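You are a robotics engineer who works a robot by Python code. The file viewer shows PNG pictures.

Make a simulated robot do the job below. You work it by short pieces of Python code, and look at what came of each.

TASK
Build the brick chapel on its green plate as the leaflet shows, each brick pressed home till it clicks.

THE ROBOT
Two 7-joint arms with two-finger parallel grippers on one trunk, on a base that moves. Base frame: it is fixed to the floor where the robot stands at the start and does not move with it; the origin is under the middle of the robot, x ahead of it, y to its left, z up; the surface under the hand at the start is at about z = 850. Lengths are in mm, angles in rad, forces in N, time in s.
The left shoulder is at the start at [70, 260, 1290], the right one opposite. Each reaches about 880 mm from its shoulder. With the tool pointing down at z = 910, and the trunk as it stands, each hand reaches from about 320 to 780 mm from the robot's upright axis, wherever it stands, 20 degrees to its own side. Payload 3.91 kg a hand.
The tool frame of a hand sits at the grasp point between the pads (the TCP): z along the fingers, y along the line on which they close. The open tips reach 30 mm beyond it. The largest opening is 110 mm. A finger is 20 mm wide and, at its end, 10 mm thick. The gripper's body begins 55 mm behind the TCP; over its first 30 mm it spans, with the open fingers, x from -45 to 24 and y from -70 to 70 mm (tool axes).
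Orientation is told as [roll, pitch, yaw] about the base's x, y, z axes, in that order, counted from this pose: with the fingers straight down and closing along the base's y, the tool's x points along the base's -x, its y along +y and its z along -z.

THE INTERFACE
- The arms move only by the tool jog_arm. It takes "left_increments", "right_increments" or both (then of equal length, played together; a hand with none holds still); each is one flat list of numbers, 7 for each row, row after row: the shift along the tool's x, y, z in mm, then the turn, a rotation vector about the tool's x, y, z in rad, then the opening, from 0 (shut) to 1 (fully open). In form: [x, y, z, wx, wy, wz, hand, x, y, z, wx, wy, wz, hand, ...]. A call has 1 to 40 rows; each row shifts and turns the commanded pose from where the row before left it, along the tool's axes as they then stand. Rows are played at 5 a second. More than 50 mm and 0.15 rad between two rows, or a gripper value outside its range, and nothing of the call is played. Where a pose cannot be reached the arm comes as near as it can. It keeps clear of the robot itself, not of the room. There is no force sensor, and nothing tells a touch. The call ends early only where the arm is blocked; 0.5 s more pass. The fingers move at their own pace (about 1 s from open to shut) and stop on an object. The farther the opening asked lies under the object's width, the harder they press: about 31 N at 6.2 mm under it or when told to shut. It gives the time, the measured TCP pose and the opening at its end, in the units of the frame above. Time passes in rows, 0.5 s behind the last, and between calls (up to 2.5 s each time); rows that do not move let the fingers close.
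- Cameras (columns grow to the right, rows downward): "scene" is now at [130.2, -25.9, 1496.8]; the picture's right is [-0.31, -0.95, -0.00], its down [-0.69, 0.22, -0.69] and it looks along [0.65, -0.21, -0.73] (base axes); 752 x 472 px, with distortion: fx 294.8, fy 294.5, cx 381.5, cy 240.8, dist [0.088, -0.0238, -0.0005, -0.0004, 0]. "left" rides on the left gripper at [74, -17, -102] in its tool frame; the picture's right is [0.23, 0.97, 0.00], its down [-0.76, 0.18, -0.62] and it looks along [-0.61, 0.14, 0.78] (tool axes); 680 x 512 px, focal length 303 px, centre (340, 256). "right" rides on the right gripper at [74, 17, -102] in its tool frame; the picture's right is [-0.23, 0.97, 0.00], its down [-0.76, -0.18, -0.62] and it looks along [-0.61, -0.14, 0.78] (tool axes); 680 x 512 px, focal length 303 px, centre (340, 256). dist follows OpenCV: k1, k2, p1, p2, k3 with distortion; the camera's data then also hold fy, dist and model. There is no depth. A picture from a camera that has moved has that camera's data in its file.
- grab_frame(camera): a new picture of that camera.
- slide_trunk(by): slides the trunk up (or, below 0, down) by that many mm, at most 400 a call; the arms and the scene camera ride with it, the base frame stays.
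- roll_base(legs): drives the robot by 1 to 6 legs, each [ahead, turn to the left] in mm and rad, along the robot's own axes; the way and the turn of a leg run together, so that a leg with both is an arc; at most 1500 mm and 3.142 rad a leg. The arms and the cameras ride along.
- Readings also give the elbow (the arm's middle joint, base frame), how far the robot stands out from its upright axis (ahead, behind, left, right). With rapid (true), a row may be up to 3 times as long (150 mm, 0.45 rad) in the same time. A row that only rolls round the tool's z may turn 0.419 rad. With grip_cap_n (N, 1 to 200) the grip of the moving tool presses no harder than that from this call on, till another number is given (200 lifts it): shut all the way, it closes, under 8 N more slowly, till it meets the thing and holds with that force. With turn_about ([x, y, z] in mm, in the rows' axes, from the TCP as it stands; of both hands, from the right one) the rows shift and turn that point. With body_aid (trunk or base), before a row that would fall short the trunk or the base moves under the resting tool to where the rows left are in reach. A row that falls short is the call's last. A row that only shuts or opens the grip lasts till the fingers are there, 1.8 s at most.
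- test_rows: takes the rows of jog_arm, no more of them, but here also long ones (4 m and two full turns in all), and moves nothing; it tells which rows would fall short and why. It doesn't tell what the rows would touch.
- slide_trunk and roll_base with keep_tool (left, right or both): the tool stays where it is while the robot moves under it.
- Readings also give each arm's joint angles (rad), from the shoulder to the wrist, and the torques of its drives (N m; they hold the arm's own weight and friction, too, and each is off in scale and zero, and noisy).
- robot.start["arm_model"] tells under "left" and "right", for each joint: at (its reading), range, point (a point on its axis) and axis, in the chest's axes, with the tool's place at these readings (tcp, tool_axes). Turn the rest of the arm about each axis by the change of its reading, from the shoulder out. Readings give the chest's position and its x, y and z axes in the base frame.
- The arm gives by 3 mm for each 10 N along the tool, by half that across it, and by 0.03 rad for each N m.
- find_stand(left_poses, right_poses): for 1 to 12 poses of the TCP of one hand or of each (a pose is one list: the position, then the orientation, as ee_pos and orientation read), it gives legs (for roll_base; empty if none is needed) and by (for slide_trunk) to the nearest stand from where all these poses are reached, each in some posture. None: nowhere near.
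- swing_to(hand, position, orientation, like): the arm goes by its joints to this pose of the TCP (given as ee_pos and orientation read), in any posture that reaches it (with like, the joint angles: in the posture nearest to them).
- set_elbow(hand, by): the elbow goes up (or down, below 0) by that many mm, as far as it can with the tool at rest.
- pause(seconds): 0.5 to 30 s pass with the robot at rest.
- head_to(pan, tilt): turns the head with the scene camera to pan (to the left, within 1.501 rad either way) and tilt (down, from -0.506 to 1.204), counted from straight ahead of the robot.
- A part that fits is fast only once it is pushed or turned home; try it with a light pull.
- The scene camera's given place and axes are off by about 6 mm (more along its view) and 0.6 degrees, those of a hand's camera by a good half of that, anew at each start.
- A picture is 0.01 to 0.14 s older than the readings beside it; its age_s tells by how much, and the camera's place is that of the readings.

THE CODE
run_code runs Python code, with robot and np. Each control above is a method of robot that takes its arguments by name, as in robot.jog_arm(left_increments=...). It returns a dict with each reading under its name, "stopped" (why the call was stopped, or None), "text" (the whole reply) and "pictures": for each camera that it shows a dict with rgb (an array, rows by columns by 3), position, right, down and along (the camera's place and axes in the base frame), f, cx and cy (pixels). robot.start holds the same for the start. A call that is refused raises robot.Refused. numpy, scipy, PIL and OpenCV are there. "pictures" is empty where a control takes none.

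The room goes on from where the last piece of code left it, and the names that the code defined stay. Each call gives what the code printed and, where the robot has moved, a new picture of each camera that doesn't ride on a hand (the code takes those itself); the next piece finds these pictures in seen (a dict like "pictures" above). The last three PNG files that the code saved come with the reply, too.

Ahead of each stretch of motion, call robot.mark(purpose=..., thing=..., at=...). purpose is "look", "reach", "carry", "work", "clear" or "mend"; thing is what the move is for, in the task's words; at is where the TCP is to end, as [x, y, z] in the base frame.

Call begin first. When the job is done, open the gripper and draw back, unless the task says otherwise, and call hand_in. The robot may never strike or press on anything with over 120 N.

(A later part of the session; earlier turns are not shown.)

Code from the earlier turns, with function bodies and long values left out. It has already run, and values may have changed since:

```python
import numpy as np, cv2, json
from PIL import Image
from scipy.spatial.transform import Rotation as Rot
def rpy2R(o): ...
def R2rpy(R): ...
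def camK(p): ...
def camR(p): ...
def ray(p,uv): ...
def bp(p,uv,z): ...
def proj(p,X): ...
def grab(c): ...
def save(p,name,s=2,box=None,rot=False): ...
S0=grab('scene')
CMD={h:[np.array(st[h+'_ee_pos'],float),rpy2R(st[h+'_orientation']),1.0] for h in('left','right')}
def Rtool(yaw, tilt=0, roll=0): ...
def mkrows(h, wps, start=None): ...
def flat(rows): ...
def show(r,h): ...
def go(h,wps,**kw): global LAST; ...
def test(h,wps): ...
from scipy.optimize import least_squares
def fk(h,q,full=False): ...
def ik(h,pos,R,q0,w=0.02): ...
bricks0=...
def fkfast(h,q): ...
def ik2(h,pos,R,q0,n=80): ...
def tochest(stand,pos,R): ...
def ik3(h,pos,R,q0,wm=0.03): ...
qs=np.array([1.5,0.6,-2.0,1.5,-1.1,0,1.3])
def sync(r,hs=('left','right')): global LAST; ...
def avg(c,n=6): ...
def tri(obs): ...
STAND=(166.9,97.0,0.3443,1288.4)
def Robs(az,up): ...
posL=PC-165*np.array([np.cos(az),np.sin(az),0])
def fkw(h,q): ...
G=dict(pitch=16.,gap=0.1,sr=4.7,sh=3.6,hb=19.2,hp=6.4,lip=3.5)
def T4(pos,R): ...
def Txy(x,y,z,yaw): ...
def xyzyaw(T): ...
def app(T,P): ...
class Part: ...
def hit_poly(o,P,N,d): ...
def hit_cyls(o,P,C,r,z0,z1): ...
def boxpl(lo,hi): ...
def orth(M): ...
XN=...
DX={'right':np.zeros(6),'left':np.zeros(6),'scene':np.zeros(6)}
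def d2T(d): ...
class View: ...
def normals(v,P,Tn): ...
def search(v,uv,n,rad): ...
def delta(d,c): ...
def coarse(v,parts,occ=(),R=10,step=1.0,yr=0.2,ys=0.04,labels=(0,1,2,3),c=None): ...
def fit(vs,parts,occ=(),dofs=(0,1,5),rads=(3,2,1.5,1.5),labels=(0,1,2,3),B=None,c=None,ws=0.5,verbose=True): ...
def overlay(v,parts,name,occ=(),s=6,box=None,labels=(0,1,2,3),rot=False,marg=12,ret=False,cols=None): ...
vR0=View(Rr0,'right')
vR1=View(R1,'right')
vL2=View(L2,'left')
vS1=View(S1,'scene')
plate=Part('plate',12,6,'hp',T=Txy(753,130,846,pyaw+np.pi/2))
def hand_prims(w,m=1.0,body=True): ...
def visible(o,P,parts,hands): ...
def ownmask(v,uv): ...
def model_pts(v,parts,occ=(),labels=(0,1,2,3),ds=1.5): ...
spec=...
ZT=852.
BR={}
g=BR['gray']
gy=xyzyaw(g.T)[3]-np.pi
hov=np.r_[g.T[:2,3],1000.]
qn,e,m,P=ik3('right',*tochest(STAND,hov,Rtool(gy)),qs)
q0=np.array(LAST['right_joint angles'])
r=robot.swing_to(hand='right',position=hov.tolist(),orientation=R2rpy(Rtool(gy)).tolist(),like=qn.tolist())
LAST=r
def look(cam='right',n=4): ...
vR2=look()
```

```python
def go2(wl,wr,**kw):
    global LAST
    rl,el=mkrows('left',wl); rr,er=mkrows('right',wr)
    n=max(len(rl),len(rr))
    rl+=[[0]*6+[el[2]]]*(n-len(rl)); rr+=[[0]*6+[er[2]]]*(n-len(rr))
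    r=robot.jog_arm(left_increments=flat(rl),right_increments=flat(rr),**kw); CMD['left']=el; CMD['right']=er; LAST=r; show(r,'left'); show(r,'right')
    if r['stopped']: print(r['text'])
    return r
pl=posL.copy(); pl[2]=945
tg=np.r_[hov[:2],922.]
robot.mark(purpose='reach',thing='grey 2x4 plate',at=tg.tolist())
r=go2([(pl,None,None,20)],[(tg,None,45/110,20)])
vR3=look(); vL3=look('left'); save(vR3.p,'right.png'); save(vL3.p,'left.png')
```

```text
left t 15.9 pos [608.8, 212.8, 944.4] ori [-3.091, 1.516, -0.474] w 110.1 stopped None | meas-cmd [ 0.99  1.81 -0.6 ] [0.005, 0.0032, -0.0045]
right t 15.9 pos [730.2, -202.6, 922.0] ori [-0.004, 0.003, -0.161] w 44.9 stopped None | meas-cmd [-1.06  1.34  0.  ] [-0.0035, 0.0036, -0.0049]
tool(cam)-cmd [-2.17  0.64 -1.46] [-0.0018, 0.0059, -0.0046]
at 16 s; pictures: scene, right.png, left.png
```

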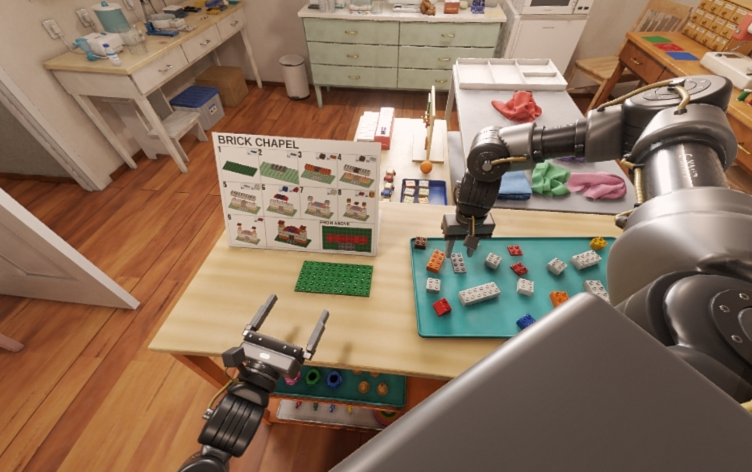

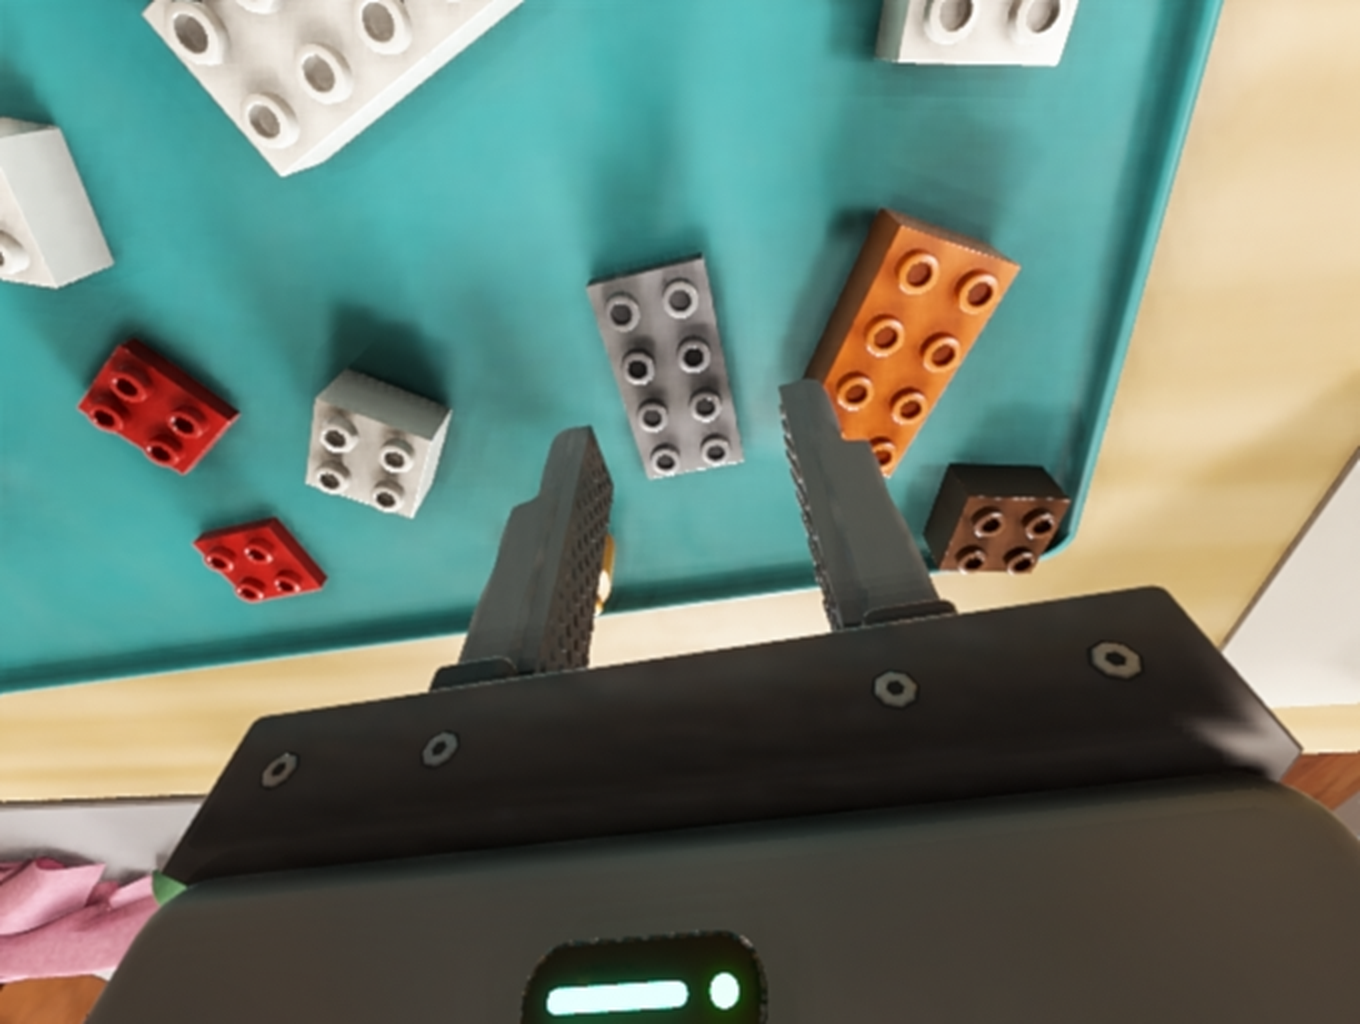

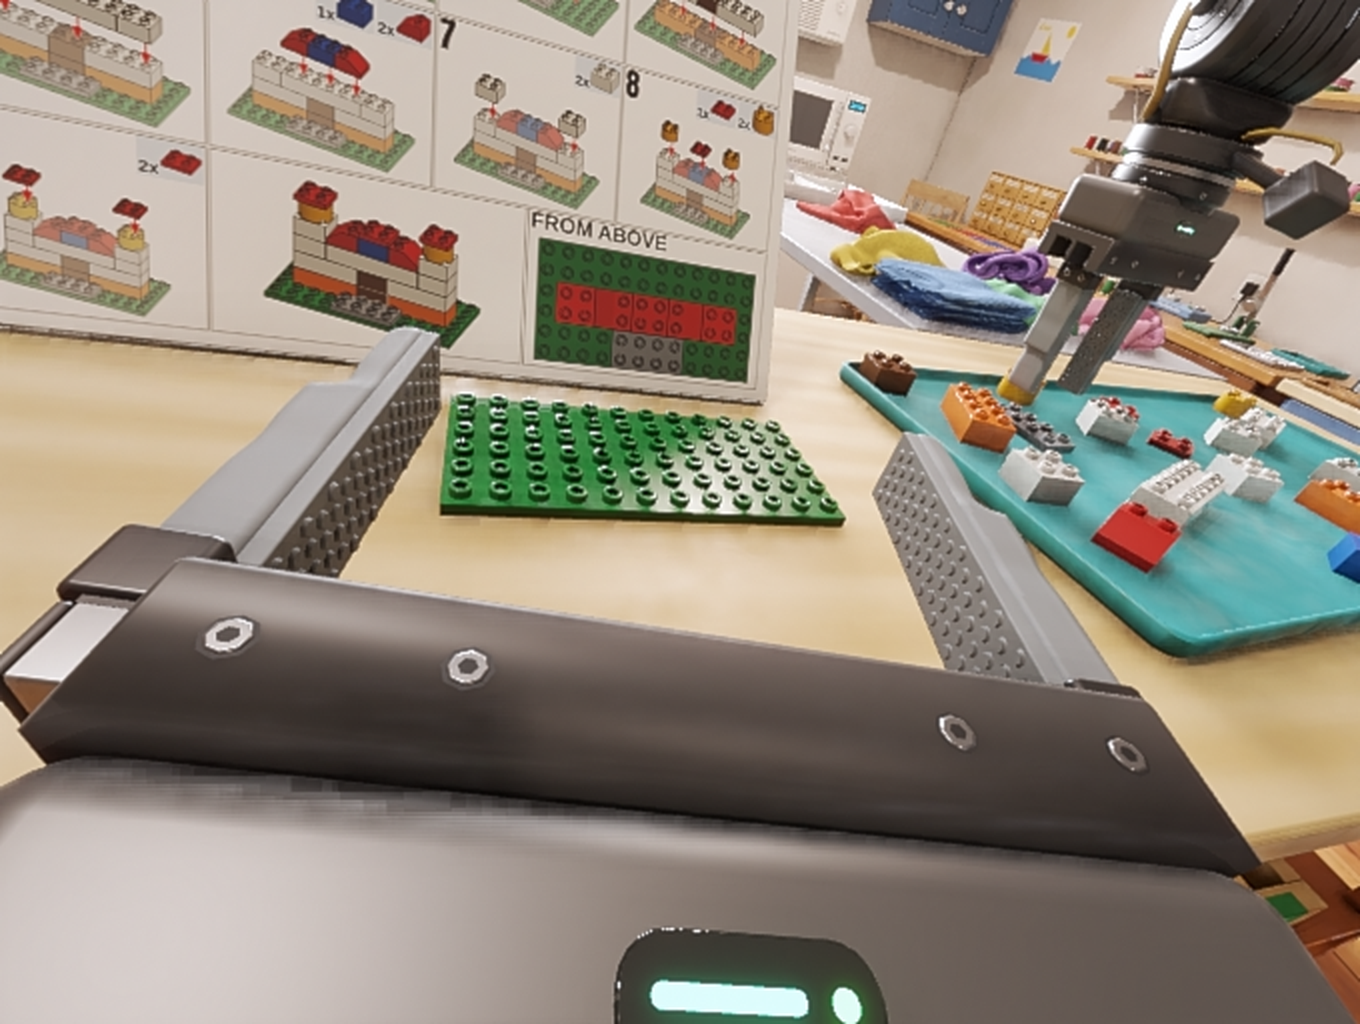

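```python
def VT(s,dx=None):
    dx=DX[s.cam] if dx is None else dx
    if s.cam=='scene': return s.Tg@d2T(dx)@s.fix
    X=XN[s.cam].copy(); X[:3,3]+=dx[:3]; X[:3,:3]=Rot.from_rotvec(dx[3:]).as_matrix()@X[:3,:3]
    return s.tool@s.fix@X
View.T=VT
GK=['hb','hp','sh','sr','gap']
def bundle(views,parts,rads,groups,sp=0.3,sa=0.001,cams=('right','left'),labels=(0,1,2,3),geo=True,only=None):
    # groups: name -> index of shared z
    ng=max(groups.values())+1
    for rad in rads:
        oP=0; oZ=3*len(parts); oC=oZ+ng; oV=oC+6*len(cams); oG=oV+6*len(views); N=oG+len(GK)
        Js=[];es=[];Ws=[];vi=[]
        for a,v in enumerate(views):
            ps=[q for q in parts if only is None or only(v,q)]
            P,Tn,L,I=model_pts(v,ps,parts,labels,2.0); idx=np.array([parts.index(q) for q in ps])[I]
            uv,n=normals(v,P,Tn); off,w=search(v,uv,n,rad); w=w*np.where(L>=3,0.5,1)
            J=np.zeros((len(P),N)); ii=np.arange(len(P))
            Gd=np.stack([((v.proj(P+0.05*e)-uv)*n).sum(1)/0.05 for e in np.eye(3)],1)
            C=np.array([q.T[:3,3] for q in parts])[idx]
            J[ii,3*idx]=Gd[:,0]; J[ii,3*idx+1]=Gd[:,1]; J[ii,3*idx+2]=(Gd*np.cross([0,0,1],P-C)).sum(1)
            J[ii,oZ+np.array([groups[q.name] for q in parts])[idx]]=Gd[:,2]
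            for k in range(6):
                e=np.zeros(6); e[k]=0.05 if k<3 else 1e-4
                if v.cam in cams: J[:,oC+6*cams.index(v.cam)+k]=((v.proj(P,v.T(DX[v.cam]+e))-uv)*n).sum(1)/e[k]
                f=v.fix; v.fix=f@d2T(e); J[:,oV+6*a+k]=((v.proj(P)-uv)*n).sum(1)/e[k]; v.fix=f
            if geo:
              for j,q in enumerate(parts):
                m=idx==j
                if not m.any(): continue
                Pl=app(np.linalg.inv(q.T),P[m]); Rq=q.T[:3,:3]; Gl=Gd[m]@Rq; Tl=Tn[m]@Rq; aa,bb=q.half()
                J[m,oG+GK.index(q._h)]=Gl[:,2]*np.clip(Pl[:,2]/q.h,0,1)
                J[m,oG+2]=Gl[:,2]*(L[m]==3); J[m,oG+3]=(Gl*np.cross(Tl,[0,0,1])).sum(1)*(L[m]>=3)
                out=np.c_[np.sign(Pl[:,0])*(np.abs(Pl[:,0])>aa-.01),np.sign(Pl[:,1])*(np.abs(Pl[:,1])>bb-.01),0*Pl[:,0]]
                if q.kind!='round': J[m,oG+4]=-(Gl*out).sum(1)*(L[m]<3)
            Js.append(J);es.append(off);Ws.append(w);vi.append(np.full(len(P),a))
        J,e,w,vi=np.vstack(Js),np.concatenate(es),np.concatenate(Ws),np.concatenate(vi)
        pw=np.r_[np.tile([.01,.01,1],len(parts)),np.full(ng,.01),np.tile([1/3**2]*3+[1/0.006**2]*3,len(cams)),np.tile([1/sp**2]*3+[1/sa**2]*3,len(views)),np.full(5,.1)]
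        p0=np.zeros(N)
        for k,c in enumerate(cams): p0[oC+6*k:oC+6*k+6]=-DX[c]
        for a,v in enumerate(views): p0[oV+6*a:oV+6*a+6]=-np.r_[v.fix[:3,3],Rot.from_matrix(v.fix[:3,:3]).as_rotvec()]
        x=np.zeros(N)
        for it in range(5):
            ww=w/(1+((e-J@x)/(0.3*rad))**2)*0.7; H=J.T@(J*ww[:,None])+np.diag(pw); x=np.linalg.solve(H,J.T@(ww*e)+pw*p0)
        for j,q in enumerate(parts): q.T=delta(np.array([x[3*j],x[3*j+1],x[oZ+groups[q.name]],0,0,x[3*j+2]]),q.T[:3,3].copy())@q.T
        for k,c in enumerate(cams): DX[c]=DX[c]+x[oC+6*k:oC+6*k+6]
        for a,v in enumerate(views): v.fix=v.fix@d2T(x[oV+6*a:oV+6*a+6])
        if geo:
            for k,gk in enumerate(GK): G[gk]+=x[oG+k]
        res=e-J@x; print(rad,[ '%.2f/%.2f'%(np.sqrt((ww*res**2)[vi==a].sum()/ww[vi==a].sum()),ww[vi==a].mean()) for a in range(len(views))])
    sd=np.sqrt(np.diag(np.linalg.inv(H)))
    for k,c in enumerate(cams): print(c,DX[c][:3],(DX[c][3:]*1000),'sd',sd[oC+6*k:oC+6*k+3],sd[oC+6*k+3:oC+6*k+6]*1000)
    for v in views: print(' fix',v.cam,v.fix[:3,3],Rot.from_matrix(v.fix[:3,:3]).as_rotvec()*1000)
    print({k:round(x,2) for k,x in G.items()},'z sd',sd[oZ:oZ+ng])
plate.T=Txy(752.2,129.4,848.6,1.277)
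parts=list(BR.values())+[plate]; groups={q.name:0 for q in parts}; groups['plate']=1
# start values: floor height from the close views
for v in (vR2,vR3):
    for k in('gray','orangeL','white22b','redpB'):
        q=BR[k]; T=q.T.copy(); coarse(v,[q],R=6,step=.7,yr=0.04,ys=0.04); fit(v,[q]); fit(v,[q],dofs=(0,1,2,5)); q.T=T
```

```text
fit gray xyz [ 734.18 -208.22  852.  ] yaw 2.9786 n 338 w 164 rms 0.33 sd [0.08 0.05 0.08]
fit gray xyz [ 732.68 -207.75  856.13] yaw 2.9803 n 338 w 211 rms 0.18 sd [0.07 0.03 0.24 0.04]
fit orangeL xyz [ 746.46 -149.05  852.  ] yaw 2.4610 n 365 w 162 rms 0.35 sd [0.06 0.05 0.07]
fit orangeL xyz [ 745.26 -149.51  855.96] yaw 2.4632 n 365 w 210 rms 0.21 sd [0.08 0.04 0.24 0.04]
fit white22b xyz [ 717.65 -300.56  852.  ] yaw 0.7515 n 223 w 110 rms 0.32 sd [0.07 0.08 0.15]
fit white22b xyz [ 716.95 -298.96  855.22] yaw 0.7438 n 223 w 126 rms 0.25 sd [0.12 0.26 0.5  0.12]
fit redpB xyz [ 684.05 -360.37  852.  ] yaw 0.2890 n 192 w 87 rms 0.33 sd [0.08 0.09 0.2 ]
fit redpB xyz [ 683.26 -356.64  857.19] yaw 0.2927 n 192 w 94 rms 0.34 sd [0.12 0.65 0.88 0.19]
fit gray xyz [ 733.01 -207.68  852.  ] yaw 2.9801 n 338 w 163 rms 0.30 sd [0.05 0.03 0.05]
fit gray xyz [ 732.38 -207.34  854.25] yaw 2.9813 n 338 w 192 rms 0.24 sd [0.07 0.04 0.18 0.04]
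fit orangeL xyz [ 745.94 -148.14  852.  ] yaw 2.4673 n 275 w 126 rms 0.34 sd [0.04 0.05 0.07]
fit orangeL xyz [ 744.99 -148.77  854.45] yaw 2.4629 n 273 w 155 rms 0.25 sd [0.09 0.07 0.21 0.05]
fit white22b xyz [ 717.21 -300.16  852.  ] yaw 0.7481 n 216 w 93 rms 0.39 sd [0.07 0.09 0.15]
fit white22b xyz [ 716.61 -298.78  853.89] yaw 0.7437 n 216 w 116 rms 0.29 sd [0.11 0.23 0.29 0.1 ]
fit redpB xyz [ 683.29 -359.82  852.  ] yaw 0.2841 n 186 w 80 rms 0.35 sd [0.07 0.09 0.18]
fit redpB xyz [ 682.96 -357.67  853.99] yaw 0.2943 n 186 w 79 rms 0.38 sd [0.11 0.61 0.56 0.18]
at 16 s; pictures: none, as the robot has not moved
```

```python
for k,q in BR.items():
    near=k in('gray','orangeL','white22b','redpB','redpA','white22c','yellowL','white26','white22a','brownL','white22d')
    v=vR2 if near else vR0
    q.T[2,3]=855; 
    if near: coarse(v,[q],R=8,step=.8,yr=0.08,ys=0.04)
    else: coarse(v,[q],R=4,step=.8,yr=0.04,ys=0.04)
    fit(v,[q],verbose=False)
nearp=[q for q in BR.values() if q.name in('gray','orangeL','white22b','redpB','redpA','white22c','yellowL','white26','white22a','brownL','white22d')]
bundle([vR2,vR3],nearp,(3,2,1.5),groups,geo=False)
bundle([vR1,vR2,vR3],nearp,(4,3,3,2,1.5),groups,geo=False)
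for q in BR.values(): q.T[2,3]=nearp[0].T[2,3]
bundle([vR0,vR1,vR2,vR3],nearp,(4,3,3,2,1.5),groups,geo=False)
for q in BR.values():
    q.T[2,3]=nearp[0].T[2,3]
    if q not in nearp: coarse(vR0,[q],R=8,step=.8,yr=0.08,ys=0.04); fit(vR0,[q],verbose=False)
coarse(vR1,[plate],R=6,step=.7,yr=0.01,ys=0.01,labels=(0,)); fit(vR1,[plate],labels=(0,1,2)); fit(vR1,[plate],dofs=(0,1,2,5))
bundle([vR0,vR1,vR2,vR3],parts,(2,1.5,1.5,1.2),groups)
print(BR['gray'].T[:3,3],xyzyaw(plate.T))
overlay(vR3,nearp,'a.png',s=4,box=(140,90,560,320)); overlay(vL3,[plate],'b.png',s=6); overlay(vL3,list(BR.values()),'c.png',s=6)
```

```text
3 ['0.54/0.40', '0.54/0.37']
2 ['0.34/0.39', '0.37/0.36']
1.5 ['0.28/0.36', '0.32/0.33']
right [-0.09 -0.09 -0.02] [0.24 3.32 0.13] sd [2.15 2.15 2.87] [1.83 2.39 5.77]
left [0. 0. 0.] [0. 0. 0.] sd [3. 3. 3.] [6. 6. 6.]
 fix right [0.15 0.19 0.29] [-0.55  0.38 -0.2 ]
 fix right [-0.15 -0.19 -0.29] [ 0.56 -0.29  0.21]
{'pitch': 16.0, 'gap': 0.1, 'sr': 4.7, 'sh': 4.5, 'hb': 19.2, 'hp': 6.4, 'lip': 3.5} z sd [ 2.9 10. ]
4 ['0.99/0.31', '0.74/0.40', '0.70/0.40']
3 ['0.65/0.36', '0.54/0.40', '0.48/0.40']
3 ['0.64/0.37', '0.54/0.40', '0.48/0.40']
2 ['0.38/0.38', '0.34/0.39', '0.37/0.37']
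1.5 ['0.31/0.35', '0.28/0.36', '0.31/0.33']
right [ 4.93 -2.99  0.02] [ 2.38  3.75 -1.35] sd [1.21 1.26 2.87] [1.54 1.85 5.55]
left [0. 0. 0.] [0. 0. 0.] sd [3. 3. 3.] [6. 6. 6.]
 fix right [-0.03 -0.11  0.1 ] [ 0.36 -0.11 -0.06]
 fix right [0.18 0.3  0.25] [-0.73  0.44 -0.25]
 fix right [-0.09 -0.22 -0.35] [ 0.4  -0.27  0.23]
{'pitch': 16.0, 'gap': 0.1, 'sr': 4.7, 'sh': 4.5, 'hb': 19.2, 'hp': 6.4, 'lip': 3.5} z sd [ 2.89 10.  ]
4 ['0.85/0.35', '0.81/0.38', '0.74/0.40', '0.71/0.39']
3 ['0.66/0.35', '0.63/0.37', '0.54/0.40', '0.48/0.40']
3 ['0.64/0.36', '0.63/0.37', '0.53/0.41', '0.46/0.41']
2 ['0.47/0.32', '0.36/0.38', '0.32/0.40', '0.36/0.38']
1.5 ['0.37/0.29', '0.30/0.35', '0.26/0.37', '0.31/0.34']
right [ 5.59 -2.83 -0.05] [2.45 3.81 6.13] sd [1.01 1.14 2.87] [1.02 1.34 1.63]
left [0. 0. 0.] [0. 0. 0.] sd [3. 3. 3.] [6. 6. 6.]
 fix right [ 0.18 -0.24  0.12] [0.82 0.78 0.44]
 fix right [-0.09 -0.05  0.14] [ 0.09 -0.38 -0.1 ]
 fix right [0.13 0.35 0.24] [-1.17  0.19 -0.34]
 fix right [-0.16 -0.09 -0.5 ] [ 0.3  -0.55  0.14]
{'pitch': 16.0, 'gap': 0.1, 'sr': 4.7, 'sh': 4.5, 'hb': 19.2, 'hp': 6.4, 'lip': 3.5} z sd [ 2.89 10.  ]
fit plate xyz [748.81 122.35 848.6 ] yaw 1.2698 n 427 w 335 rms 0.22 sd [0.03 0.05 0.02]
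fit plate xyz [748.74 123.43 846.14] yaw 1.2703 n 1795 w 695 rms 0.31 sd [0.04 0.16 0.24 0.02]
2 ['0.44/0.34', '0.36/0.34', '0.31/0.41', '0.32/0.41']
1.5 ['0.34/0.31', '0.31/0.31', '0.26/0.38', '0.27/0.38']
1.5 ['0.34/0.31', '0.31/0.31', '0.25/0.38', '0.27/0.38']
1.2 ['0.27/0.29', '0.26/0.29', '0.20/0.36', '0.22/0.35']
right [ 5.3  -2.82 -0.1 ] [2.04 3.73 5.84] sd [0.89 1.05 2.76] [0.92 1.24 1.56]
left [0. 0. 0.] [0. 0. 0.] sd [3. 3. 3.] [6. 6. 6.]
 fix right [ 0.12 -0.18  0.05] [0.08 0.5  0.79]
 fix right [-0.07 -0.06  0.46] [ 0.87 -0.1   0.01]
 fix right [0.16 0.3  0.2 ] [-1.44  0.05 -0.62]
 fix right [-0.16 -0.08 -0.71] [ 0.51 -0.4  -0.05]
{'pitch': 16.0, 'gap': np.float64(0.09), 'sr': np.float64(4.65), 'sh': np.float64(4.17), 'hb': np.float64(18.47), 'hp': np.float64(5.25), 'lip': 3.5} z sd [2.78 2.81]
[ 725.87 -209.99  856.55] [748.88 123.25 847.07   1.27]
at 16 s; pictures: a.png, b.png, c.png
```

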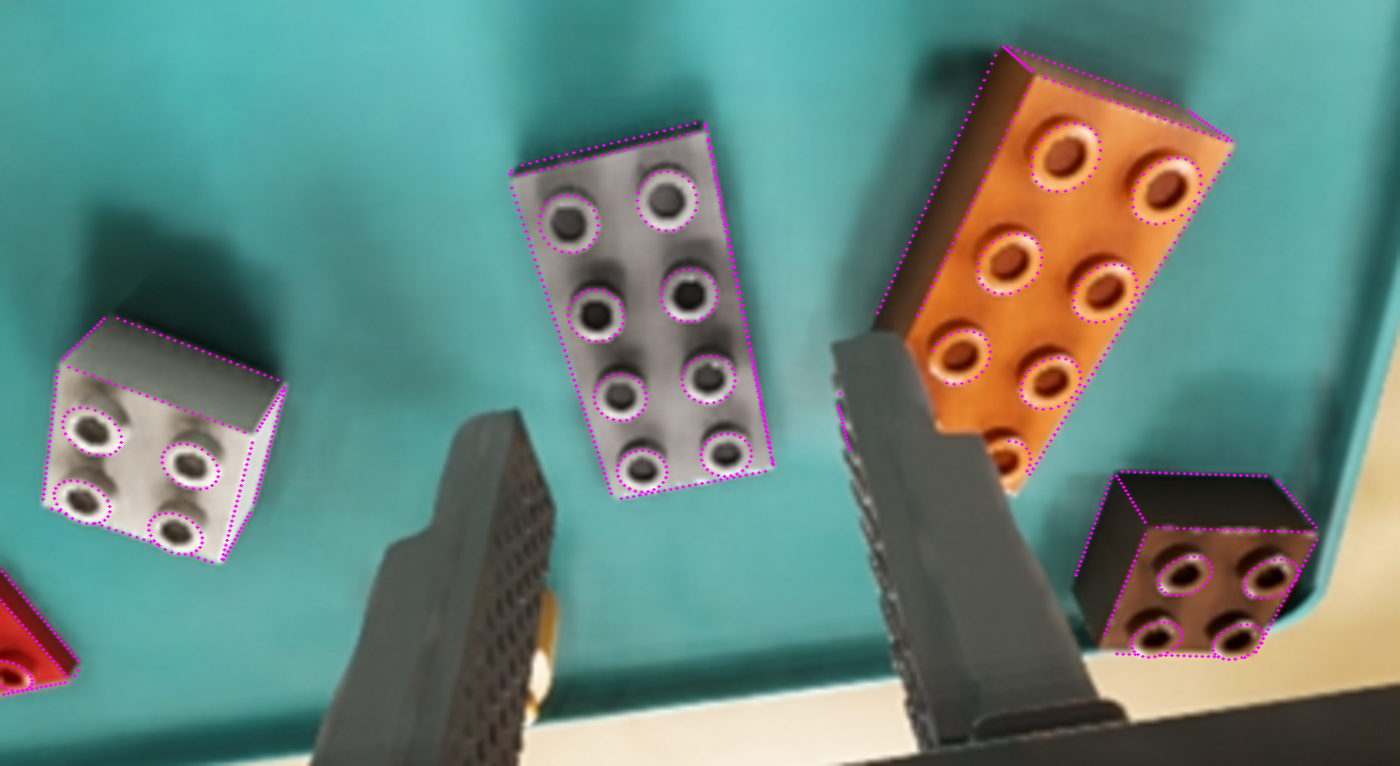

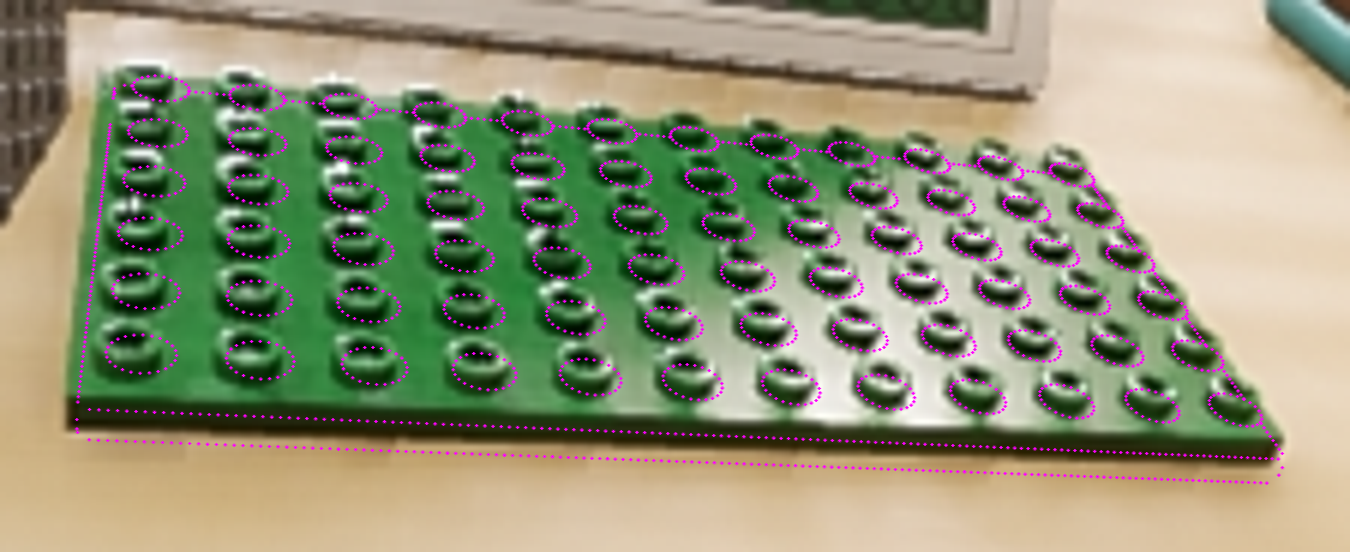

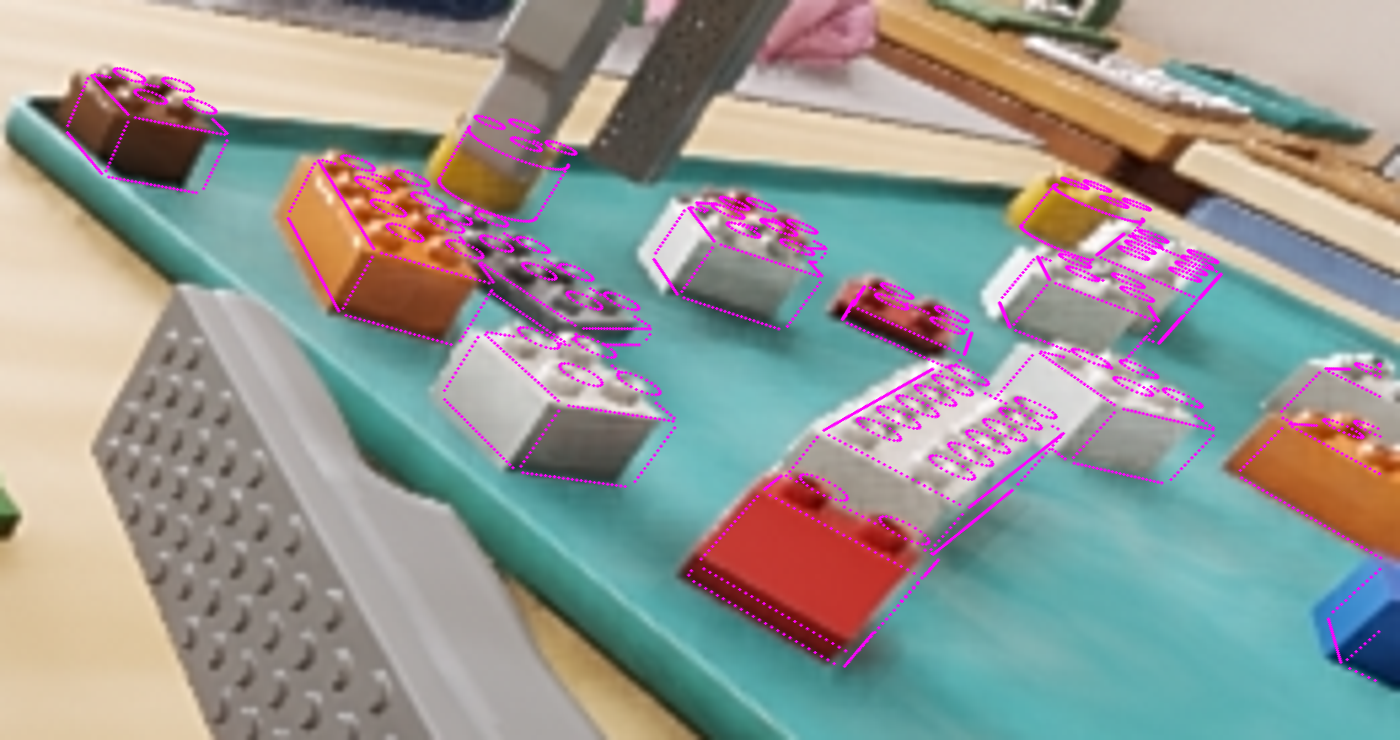

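```python
def fing_overlay(v,name,box,s=8,dx=None):
    im=Image.fromarray(v.p['rgb']).crop(box); im=np.array(im.resize((int(im.width*s),int(im.height*s)),Image.BICUBIC))
    for dxx,col in((np.zeros(6),(0,255,0)),(DX[v.cam] if dx is None else dx,(255,0,255))):
        T=v.T(dxx)
        for sg in(1,-1):
            y=sg*v.w/2
            for a,b in[((10,y,30),(10,y,-40)),((-10,y,30),(-10,y,-40)),((10,y,30),(-10,y,30)),((10,y,30),(10,y+sg*10,30))]:
                P=np.linspace(a,b,int(np.linalg.norm(np.subtract(a,b)))+1); uv=v.proj(app(v.tool@v.fix,P),T)
                for u_,v_ in (uv+0.5-box[:2])*s-0.5: cv2.circle(im,(int(u_*16),int(v_*16)),20,col,-1,cv2.LINE_AA,4)
    Image.fromarray(im).save(name)
fing_overlay(vR3,'a.png',(235,175,455,345),6); fing_overlay(vR2,'b.png',(170,165,560,360),3.6)
for v in(vL2,vL3):
    v.other=None
q=Part('pl',12,6,'hp',T=plate.T.copy())
for v in(vL2,vL3):
    q.T=plate.T.copy(); q.T[2,3]=850; coarse(v,[q],R=8,step=.7,yr=0.01,ys=0.01,labels=(0,1)); fit(v,[q],labels=(0,1,2)); fit(v,[q],dofs=(0,1,2,5)); fit(v,[q],dofs=range(6)); print(q.T[:3,2].round(4).tolist())
overlay(vL3,[q],'c.png',s=7)
```

```text
fit pl xyz [748.84 126.07 850.  ] yaw 1.2843 n 341 w 269 rms 0.22 sd [0.06 0.06 0.03]
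fit pl xyz [749.51 125.82 849.24] yaw 1.2842 n 1696 w 603 rms 0.35 sd [0.16 0.1  0.16 0.03]
fit pl xyz [750.01 125.7  848.81] yaw 1.2797 n 1694 w 596 rms 0.35 sd [0.21 0.12 0.19 0.05 0.05 0.05]
[-0.0002, 0.0051, 1.0]
fit pl xyz [749.49 125.19 850.  ] yaw 1.2841 n 387 w 305 rms 0.23 sd [0.05 0.06 0.03]
fit pl xyz [748.84 125.53 850.57] yaw 1.2837 n 1753 w 692 rms 0.31 sd [0.14 0.09 0.1  0.02]
fit pl xyz [748.97 125.46 850.48] yaw 1.2827 n 1755 w 693 rms 0.32 sd [0.19 0.11 0.12 0.03 0.03 0.05]
[-0.0003, 0.001, 1.0]
at 16 s; pictures: a.png, b.png, c.png
```

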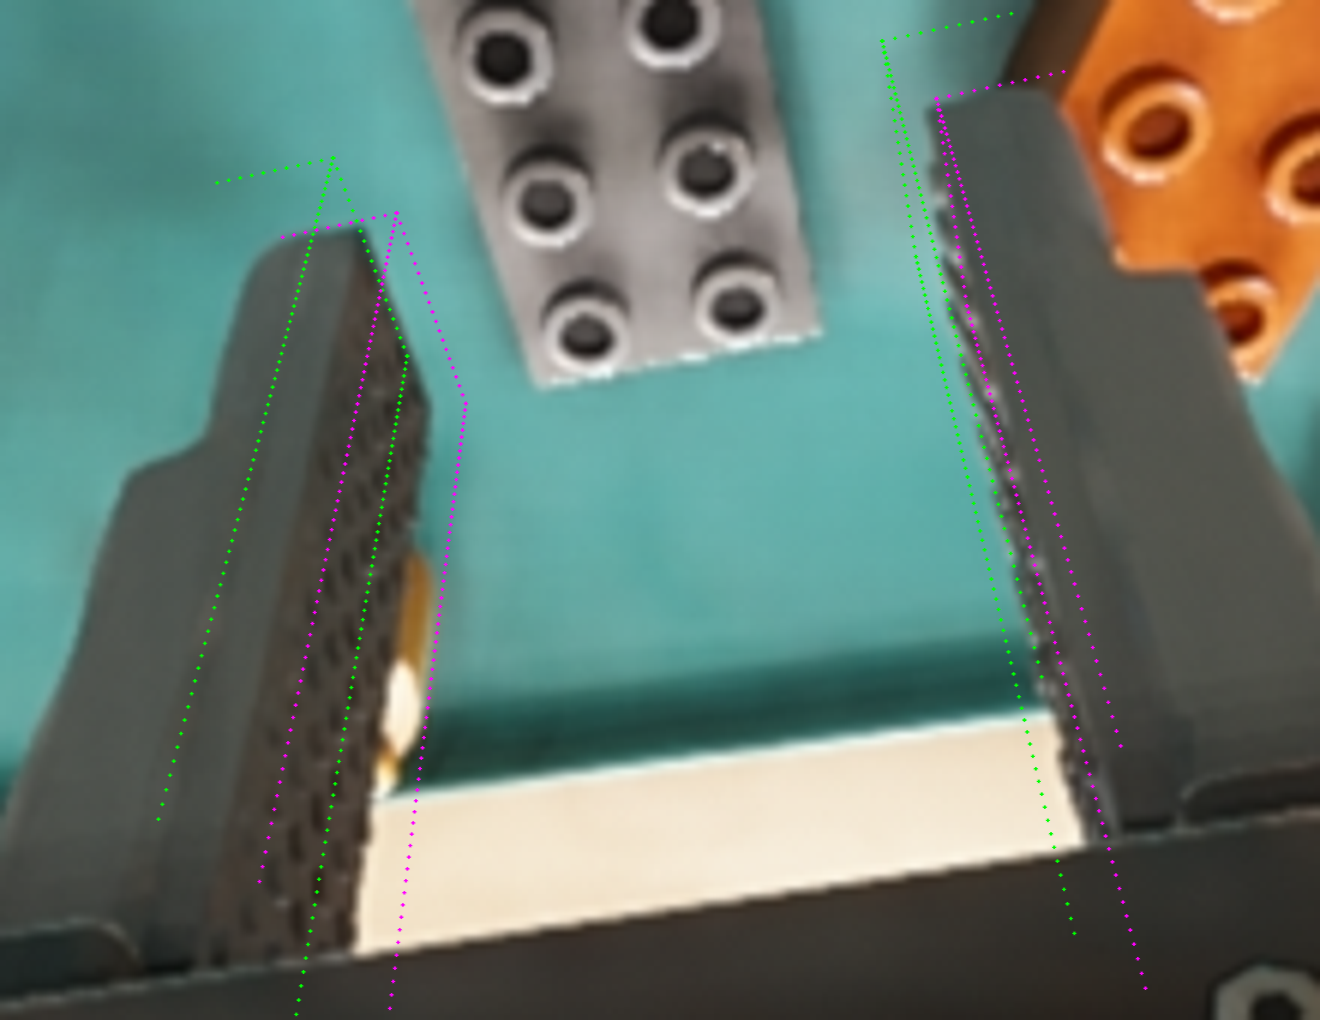

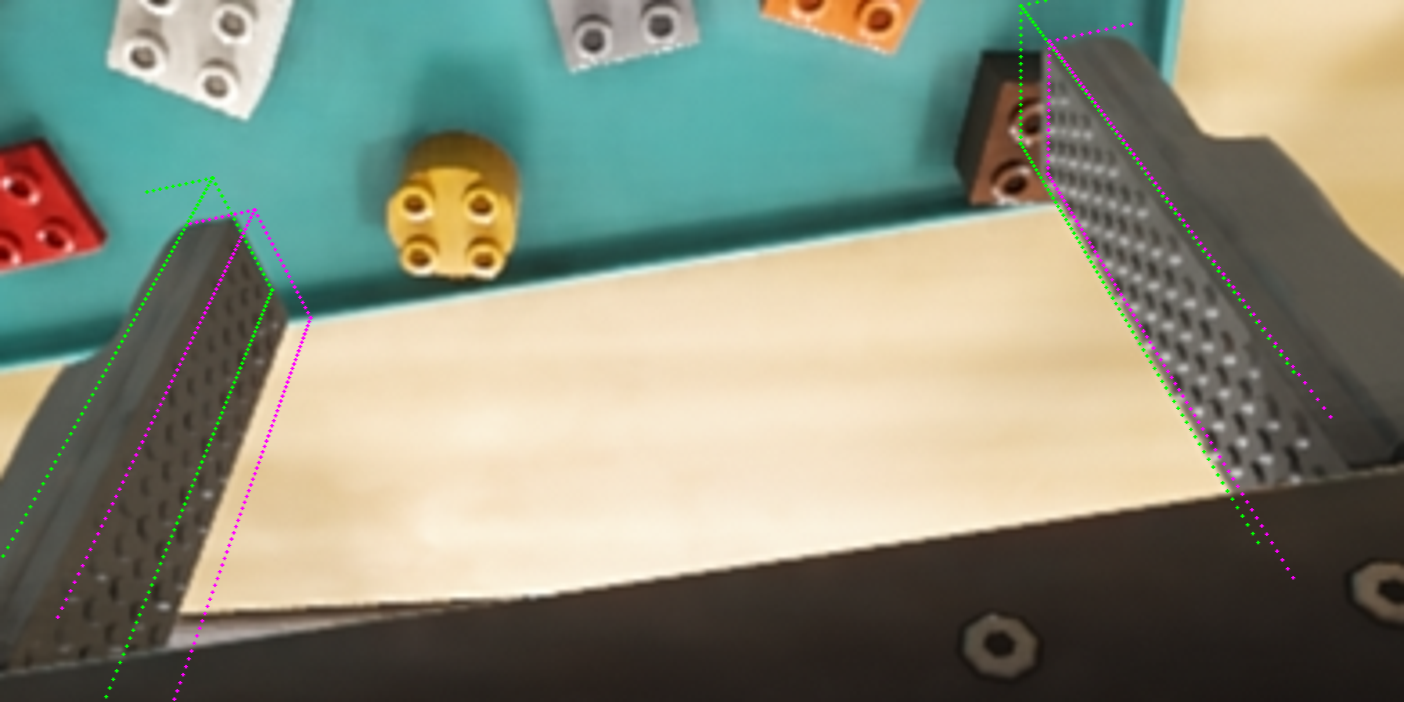

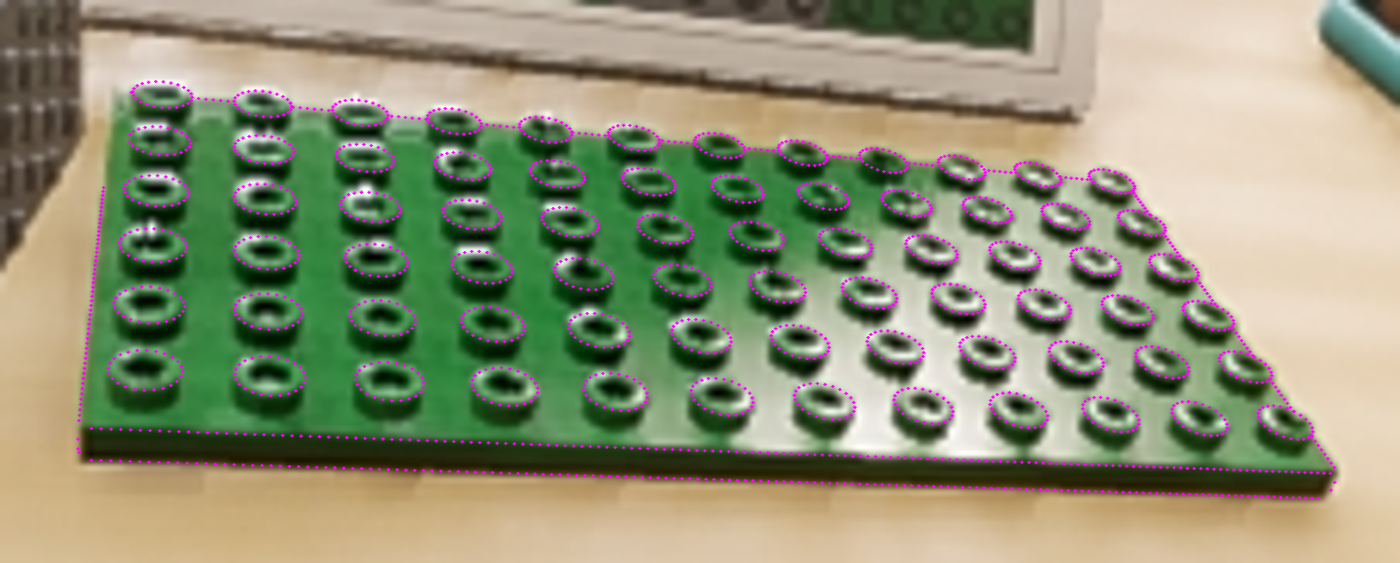

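```python
FO=[(44.9,(1,-1),(295.3,213.0)),(44.9,(-1,-1),(306.8,243.0)),(44.9,(1,1),(389.2,192.0)),(109.9,(1,-1),(235.8,225.3)),(109.9,(-1,-1),(250.3,254.7)),(109.9,(1,1),(459.4,178.1)),(109.9,(-1,1),(459.7,214.4))]
def fres(x):
    dx=np.r_[x[:3],DX['right'][3:]]; T=vR3.T(dx)
    return np.concatenate([vR3.proj(app(vR3.tool@vR3.fix,[sx*x[4],sy*(w/2+x[3]),30]),T)[0]+0.5-uv for w,(sx,sy),uv in FO])
s=least_squares(fres,[5,-2,0,.8,10]); print(s.x,s.fun, np.sqrt(np.diag(np.linalg.inv(s.jac.T@s.jac)))*0.4)
FT=s.x[:3].copy()
import inspect
src=None
```

```text
[ 5.52 -0.76  0.03  1.15  9.8 ] [-0.08 -0.34  0.12  0.54  0.16  0.75 -0.54  0.05  0.55 -0.24  0.19 -0.21 -0.36 -0.54] [0.39 0.1  0.64 0.22 0.1 ]
at 16 s; pictures: none, as the robot has not moved
```

```python
XN['right'][:3,3]=XN['right'][:3,3]  # nominal stays; prior mean is handled below
PRI={'right':(np.r_[FT,0,0,0],np.r_[.3,.15,.5,.006,.006,.006]),'left':(np.zeros(6),np.r_[3,3,3,.006,.006,.006])}
def bundle(views,parts,rads,groups,sp=0.8,sa=0.0015,cams=('right','left'),labels=(0,1,2,3),geo=True,only=None):
    ng=max(groups.values())+1
    for rad in rads:
        oZ=3*len(parts); oC=oZ+ng; oV=oC+6*len(cams); oG=oV+6*len(views); N=oG+len(GK)
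        Js=[];es=[];Ws=[];vi=[]
        for a,v in enumerate(views):
            ps=[q for q in parts if only is None or only(v,q)]
            P,Tn,L,I=model_pts(v,ps,parts,labels,2.0); idx=np.array([parts.index(q) for q in ps])[I]
            uv,n=normals(v,P,Tn); off,w=search(v,uv,n,rad); w=w*np.where(L>=3,0.5,1)
            J=np.zeros((len(P),N)); ii=np.arange(len(P))
            Gd=np.stack([((v.proj(P+0.05*e)-uv)*n).sum(1)/0.05 for e in np.eye(3)],1)
            C=np.array([q.T[:3,3] for q in parts])[idx]
            J[ii,3*idx]=Gd[:,0]; J[ii,3*idx+1]=Gd[:,1]; J[ii,3*idx+2]=(Gd*np.cross([0,0,1],P-C)).sum(1)
            J[ii,oZ+np.array([groups[q.name] for q in parts])[idx]]=Gd[:,2]
            for k in range(6):
                e=np.zeros(6); e[k]=0.05 if k<3 else 1e-4
                if v.cam in cams: J[:,oC+6*cams.index(v.cam)+k]=((v.proj(P,v.T(DX[v.cam]+e))-uv)*n).sum(1)/e[k]
                f=v.fix; v.fix=f@d2T(e); J[:,oV+6*a+k]=((v.proj(P)-uv)*n).sum(1)/e[k]; v.fix=f
            if geo:
              for j,q in enumerate(parts):
                m=idx==j
                if not m.any(): continue
                Pl=app(np.linalg.inv(q.T),P[m]); Rq=q.T[:3,:3]; Gl=Gd[m]@Rq; Tl=Tn[m]@Rq; aa,bb=q.half()
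                J[m,oG+GK.index(q._h)]=Gl[:,2]*np.clip(Pl[:,2]/q.h,0,1)
                J[m,oG+2]=Gl[:,2]*(L[m]==3); J[m,oG+3]=(Gl*np.cross(Tl,[0,0,1])).sum(1)*(L[m]>=3)
                out=np.c_[np.sign(Pl[:,0])*(np.abs(Pl[:,0])>aa-.01),np.sign(Pl[:,1])*(np.abs(Pl[:,1])>bb-.01),0*Pl[:,0]]
                if q.kind!='round': J[m,oG+4]=-(Gl*out).sum(1)*(L[m]<3)
            Js.append(J);es.append(off);Ws.append(w);vi.append(np.full(len(P),a))
        J,e,w,vi=np.vstack(Js),np.concatenate(es),np.concatenate(Ws),np.concatenate(vi)
        pw=np.r_[np.tile([.01,.01,1],len(parts)),np.full(ng,.01),np.concatenate([1/PRI[c][1]**2 for c in cams]),np.tile([1/sp**2]*3+[1/sa**2]*3,len(views)),np.full(len(GK),.1)]
        p0=np.zeros(N)
        for k,c in enumerate(cams): p0[oC+6*k:oC+6*k+6]=PRI[c][0]-DX[c]
        for a,v in enumerate(views): p0[oV+6*a:oV+6*a+6]=-np.r_[v.fix[:3,3],Rot.from_matrix(v.fix[:3,:3]).as_rotvec()]
        x=np.zeros(N)
        for it in range(5):
            ww=w/(1+((e-J@x)/(0.3*rad))**2); H=J.T@(J*ww[:,None])+np.diag(pw); x=np.linalg.solve(H,J.T@(ww*e)+pw*p0)
        for j,q in enumerate(parts): q.T=delta(np.array([x[3*j],x[3*j+1],x[oZ+groups[q.name]],0,0,x[3*j+2]]),q.T[:3,3].copy())@q.T
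        for k,c in enumerate(cams): DX[c]=DX[c]+x[oC+6*k:oC+6*k+6]
        for a,v in enumerate(views): v.fix=v.fix@d2T(x[oV+6*a:oV+6*a+6])
        if geo:
            for k,gk in enumerate(GK): G[gk]+=x[oG+k]
        res=e-J@x
    print(rad,[ '%.2f/%.2f'%(np.sqrt((ww*res**2)[vi==a].sum()/ww[vi==a].sum()),ww[vi==a].mean()) for a in range(len(views))])
    sd=np.sqrt(np.diag(np.linalg.inv(H)))
    for k,c in enumerate(cams): print(c,DX[c][:3],(DX[c][3:]*1000),'sd',sd[oC+6*k:oC+6*k+3],sd[oC+6*k+3:oC+6*k+6]*1000)
    for v in views: print(' fix',v.cam,v.fix[:3,3],Rot.from_matrix(v.fix[:3,:3]).as_rotvec()*1000)
    print({k:round(float(x),2) for k,x in G.items()},'z sd',sd[oZ:oZ+ng])
G['hg']=G['hp']; GK=['hb','hp','sh','sr','gap','hg']; plate._h='hg'
bundle([vR0,vR1,vR2,vR3],parts,(2,1.5,1.5),groups)
print(BR['gray'].T[:3,3],xyzyaw(plate.T))
plate.T=q.T.copy(); plate.T=Txy(*xyzyaw(plate.T))
onl=lambda v,q:(q is plate) if v.cam=='left' else (q is not plate)
Lb=[BR[k] for k in('brownL','orangeL','white22a','slopeL','white26','white22b','white22c','blue','redpB','orangeR')]
bundle([vR0,vR1,vR2,vR3,vL2,vL3],parts,(1.5,),groups,only=onl)
onl=lambda v,q:(q is plate or q in Lb) if v.cam=='left' else (q is not plate)
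bundle([vR0,vR1,vR2,vR3,vL2,vL3],parts,(4,3,3,2,1.5),groups,only=onl,geo=False)
bundle([vR0,vR1,vR2,vR3,vL2,vL3],parts,(3,2,1.5,1.5,1.2),groups,only=lambda v,q:(q is plate or q in Lb) if v.cam=='left' else True)
print(BR['gray'].T[:3,3],xyzyaw(plate.T))
overlay(vL3,Lb,'a.png',parts,s=7); overlay(vR1,[plate],'b.png',s=6); overlay(vR3,nearp,'c.png',s=4,box=(140,90,560,320))
```

```text
1.5 ['0.34/0.45', '0.30/0.45', '0.25/0.55', '0.26/0.54']
right [ 5.54 -0.77  0.03] [2.09 1.69 4.11] sd [0.29 0.15 0.5 ] [1.04 1.3  2.58]
left [0. 0. 0.] [0. 0. 0.] sd [3. 3. 3.] [6. 6. 6.]
 fix right [-0.12 -0.19  0.15] [0.19 0.61 1.07]
 fix right [-0.33 -0.26  1.04] [ 0.91 -0.17  0.48]
 fix right [0.52 0.34 0.01] [-1.17  0.11 -1.03]
 fix right [ 0.05 -0.12 -1.2 ] [ 0.12 -0.49 -0.33]
{'pitch': 16.0, 'gap': 0.14, 'sr': 4.64, 'sh': 4.1, 'hb': 18.41, 'hp': 5.17, 'lip': 3.5, 'hg': 5.6} z sd [0.77 0.9 ]
[ 726.08 -207.78  857.32] [748.7  124.75 847.31   1.27]
1.5 ['0.34/0.45', '0.28/0.51', '0.25/0.56', '0.26/0.54', '0.31/0.34', '0.29/0.42']
right [ 5.54 -0.77  0.03] [2.02 1.33 3.42] sd [0.3  0.15 0.5 ] [1.1  1.36 2.62]
left [ 0.05  0.03 -0.03] [-0.08  1.06  0.66] sd [2.87 2.88 2.87] [5.92 1.92 1.89]
 fix right [-0.08 -0.17  0.27] [0.88 0.62 1.57]
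 fix right [-0.27 -0.31  0.7 ] [ 0.49 -0.2  -0.11]
 fix right [0.51 0.36 0.07] [-1.43  0.07 -0.96]
 fix right [ 0.01 -0.06 -1.05] [ 0.12 -0.46 -0.34]
 fix left [0.19 0.2  0.09] [ 0.05  0.41 -0.25]
 fix left [-0.18 -0.19 -0.09] [-0.05 -0.35  0.29]
{'pitch': 16.0, 'gap': 0.12, 'sr': 4.71, 'sh': 4.23, 'hb': 18.4, 'hp': 5.15, 'lip': 3.5, 'hg': 5.76} z sd [0.8  2.97]
1.5 ['0.34/0.45', '0.29/0.51', '0.25/0.56', '0.27/0.54', '0.34/0.39', '0.31/0.44']
right [ 5.54 -0.77  0.1 ] [2.22 1.38 2.45] sd [0.29 0.15 0.49] [1.06 1.29 2.27]
left [2.42 1.1  0.84] [-4.83 -2.42  2.79] sd [0.95 1.1  1.2 ] [2.44 1.32 1.19]
 fix right [-0.12 -0.35  0.24] [1.08 0.5  1.77]
 fix right [-0.29 -0.17  0.66] [ 0.43 -0.21 -0.3 ]
 fix right [0.52 0.41 0.18] [-1.52  0.13 -1.02]
 fix right [ 0.02 -0.01 -0.9 ] [ 0.11 -0.42 -0.33]
 fix left [0.68 0.47 0.25] [-0.16 -0.4   0.62]
 fix left [-0.5  -0.39 -0.19] [-0.12  0.17 -0.41]
{'pitch': 16.0, 'gap': 0.12, 'sr': 4.71, 'sh': 4.23, 'hb': 18.4, 'hp': 5.15, 'lip': 3.5, 'hg': 5.76} z sd [0.68 0.73]
1.2 ['0.27/0.46', '0.25/0.43', '0.23/0.50', '0.24/0.49', '0.26/0.42', '0.24/0.44']
right [ 5.59 -0.77  0.07] [0.35 2.09 2.56] sd [0.29 0.15 0.49] [0.98 1.27 2.25]
left [ 1.33 -0.54 -0.11] [-5.73 -2.5   2.07] sd [0.94 1.08 1.13] [2.4  1.32 1.16]
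 fix right [ 0.13 -0.83  0.48] [1.65 0.78 1.73]
 fix right [-0.49 -0.79 -0.45] [-1.48 -1.08 -0.95]
 fix right [0.6  0.79 0.4 ] [-0.85  0.4  -0.64]
 fix right [ 0.23  0.46 -0.34] [ 0.57 -0.17 -0.11]
 fix left [0.5  0.42 0.08] [-0.01 -0.02  0.36]
 fix left [-0.41 -0.46 -0.08] [-0.36 -0.17 -0.23]
{'pitch': 16.0, 'gap': 0.12, 'sr': 3.84, 'sh': 3.24, 'hb': 18.63, 'hp': 5.2, 'lip': 3.5, 'hg': 5.73} z sd [0.72 0.73]
[ 725.97 -206.9   855.41] [747.89 125.68 850.64   1.28]
at 16 s; pictures: a.png, b.png, c.png
```

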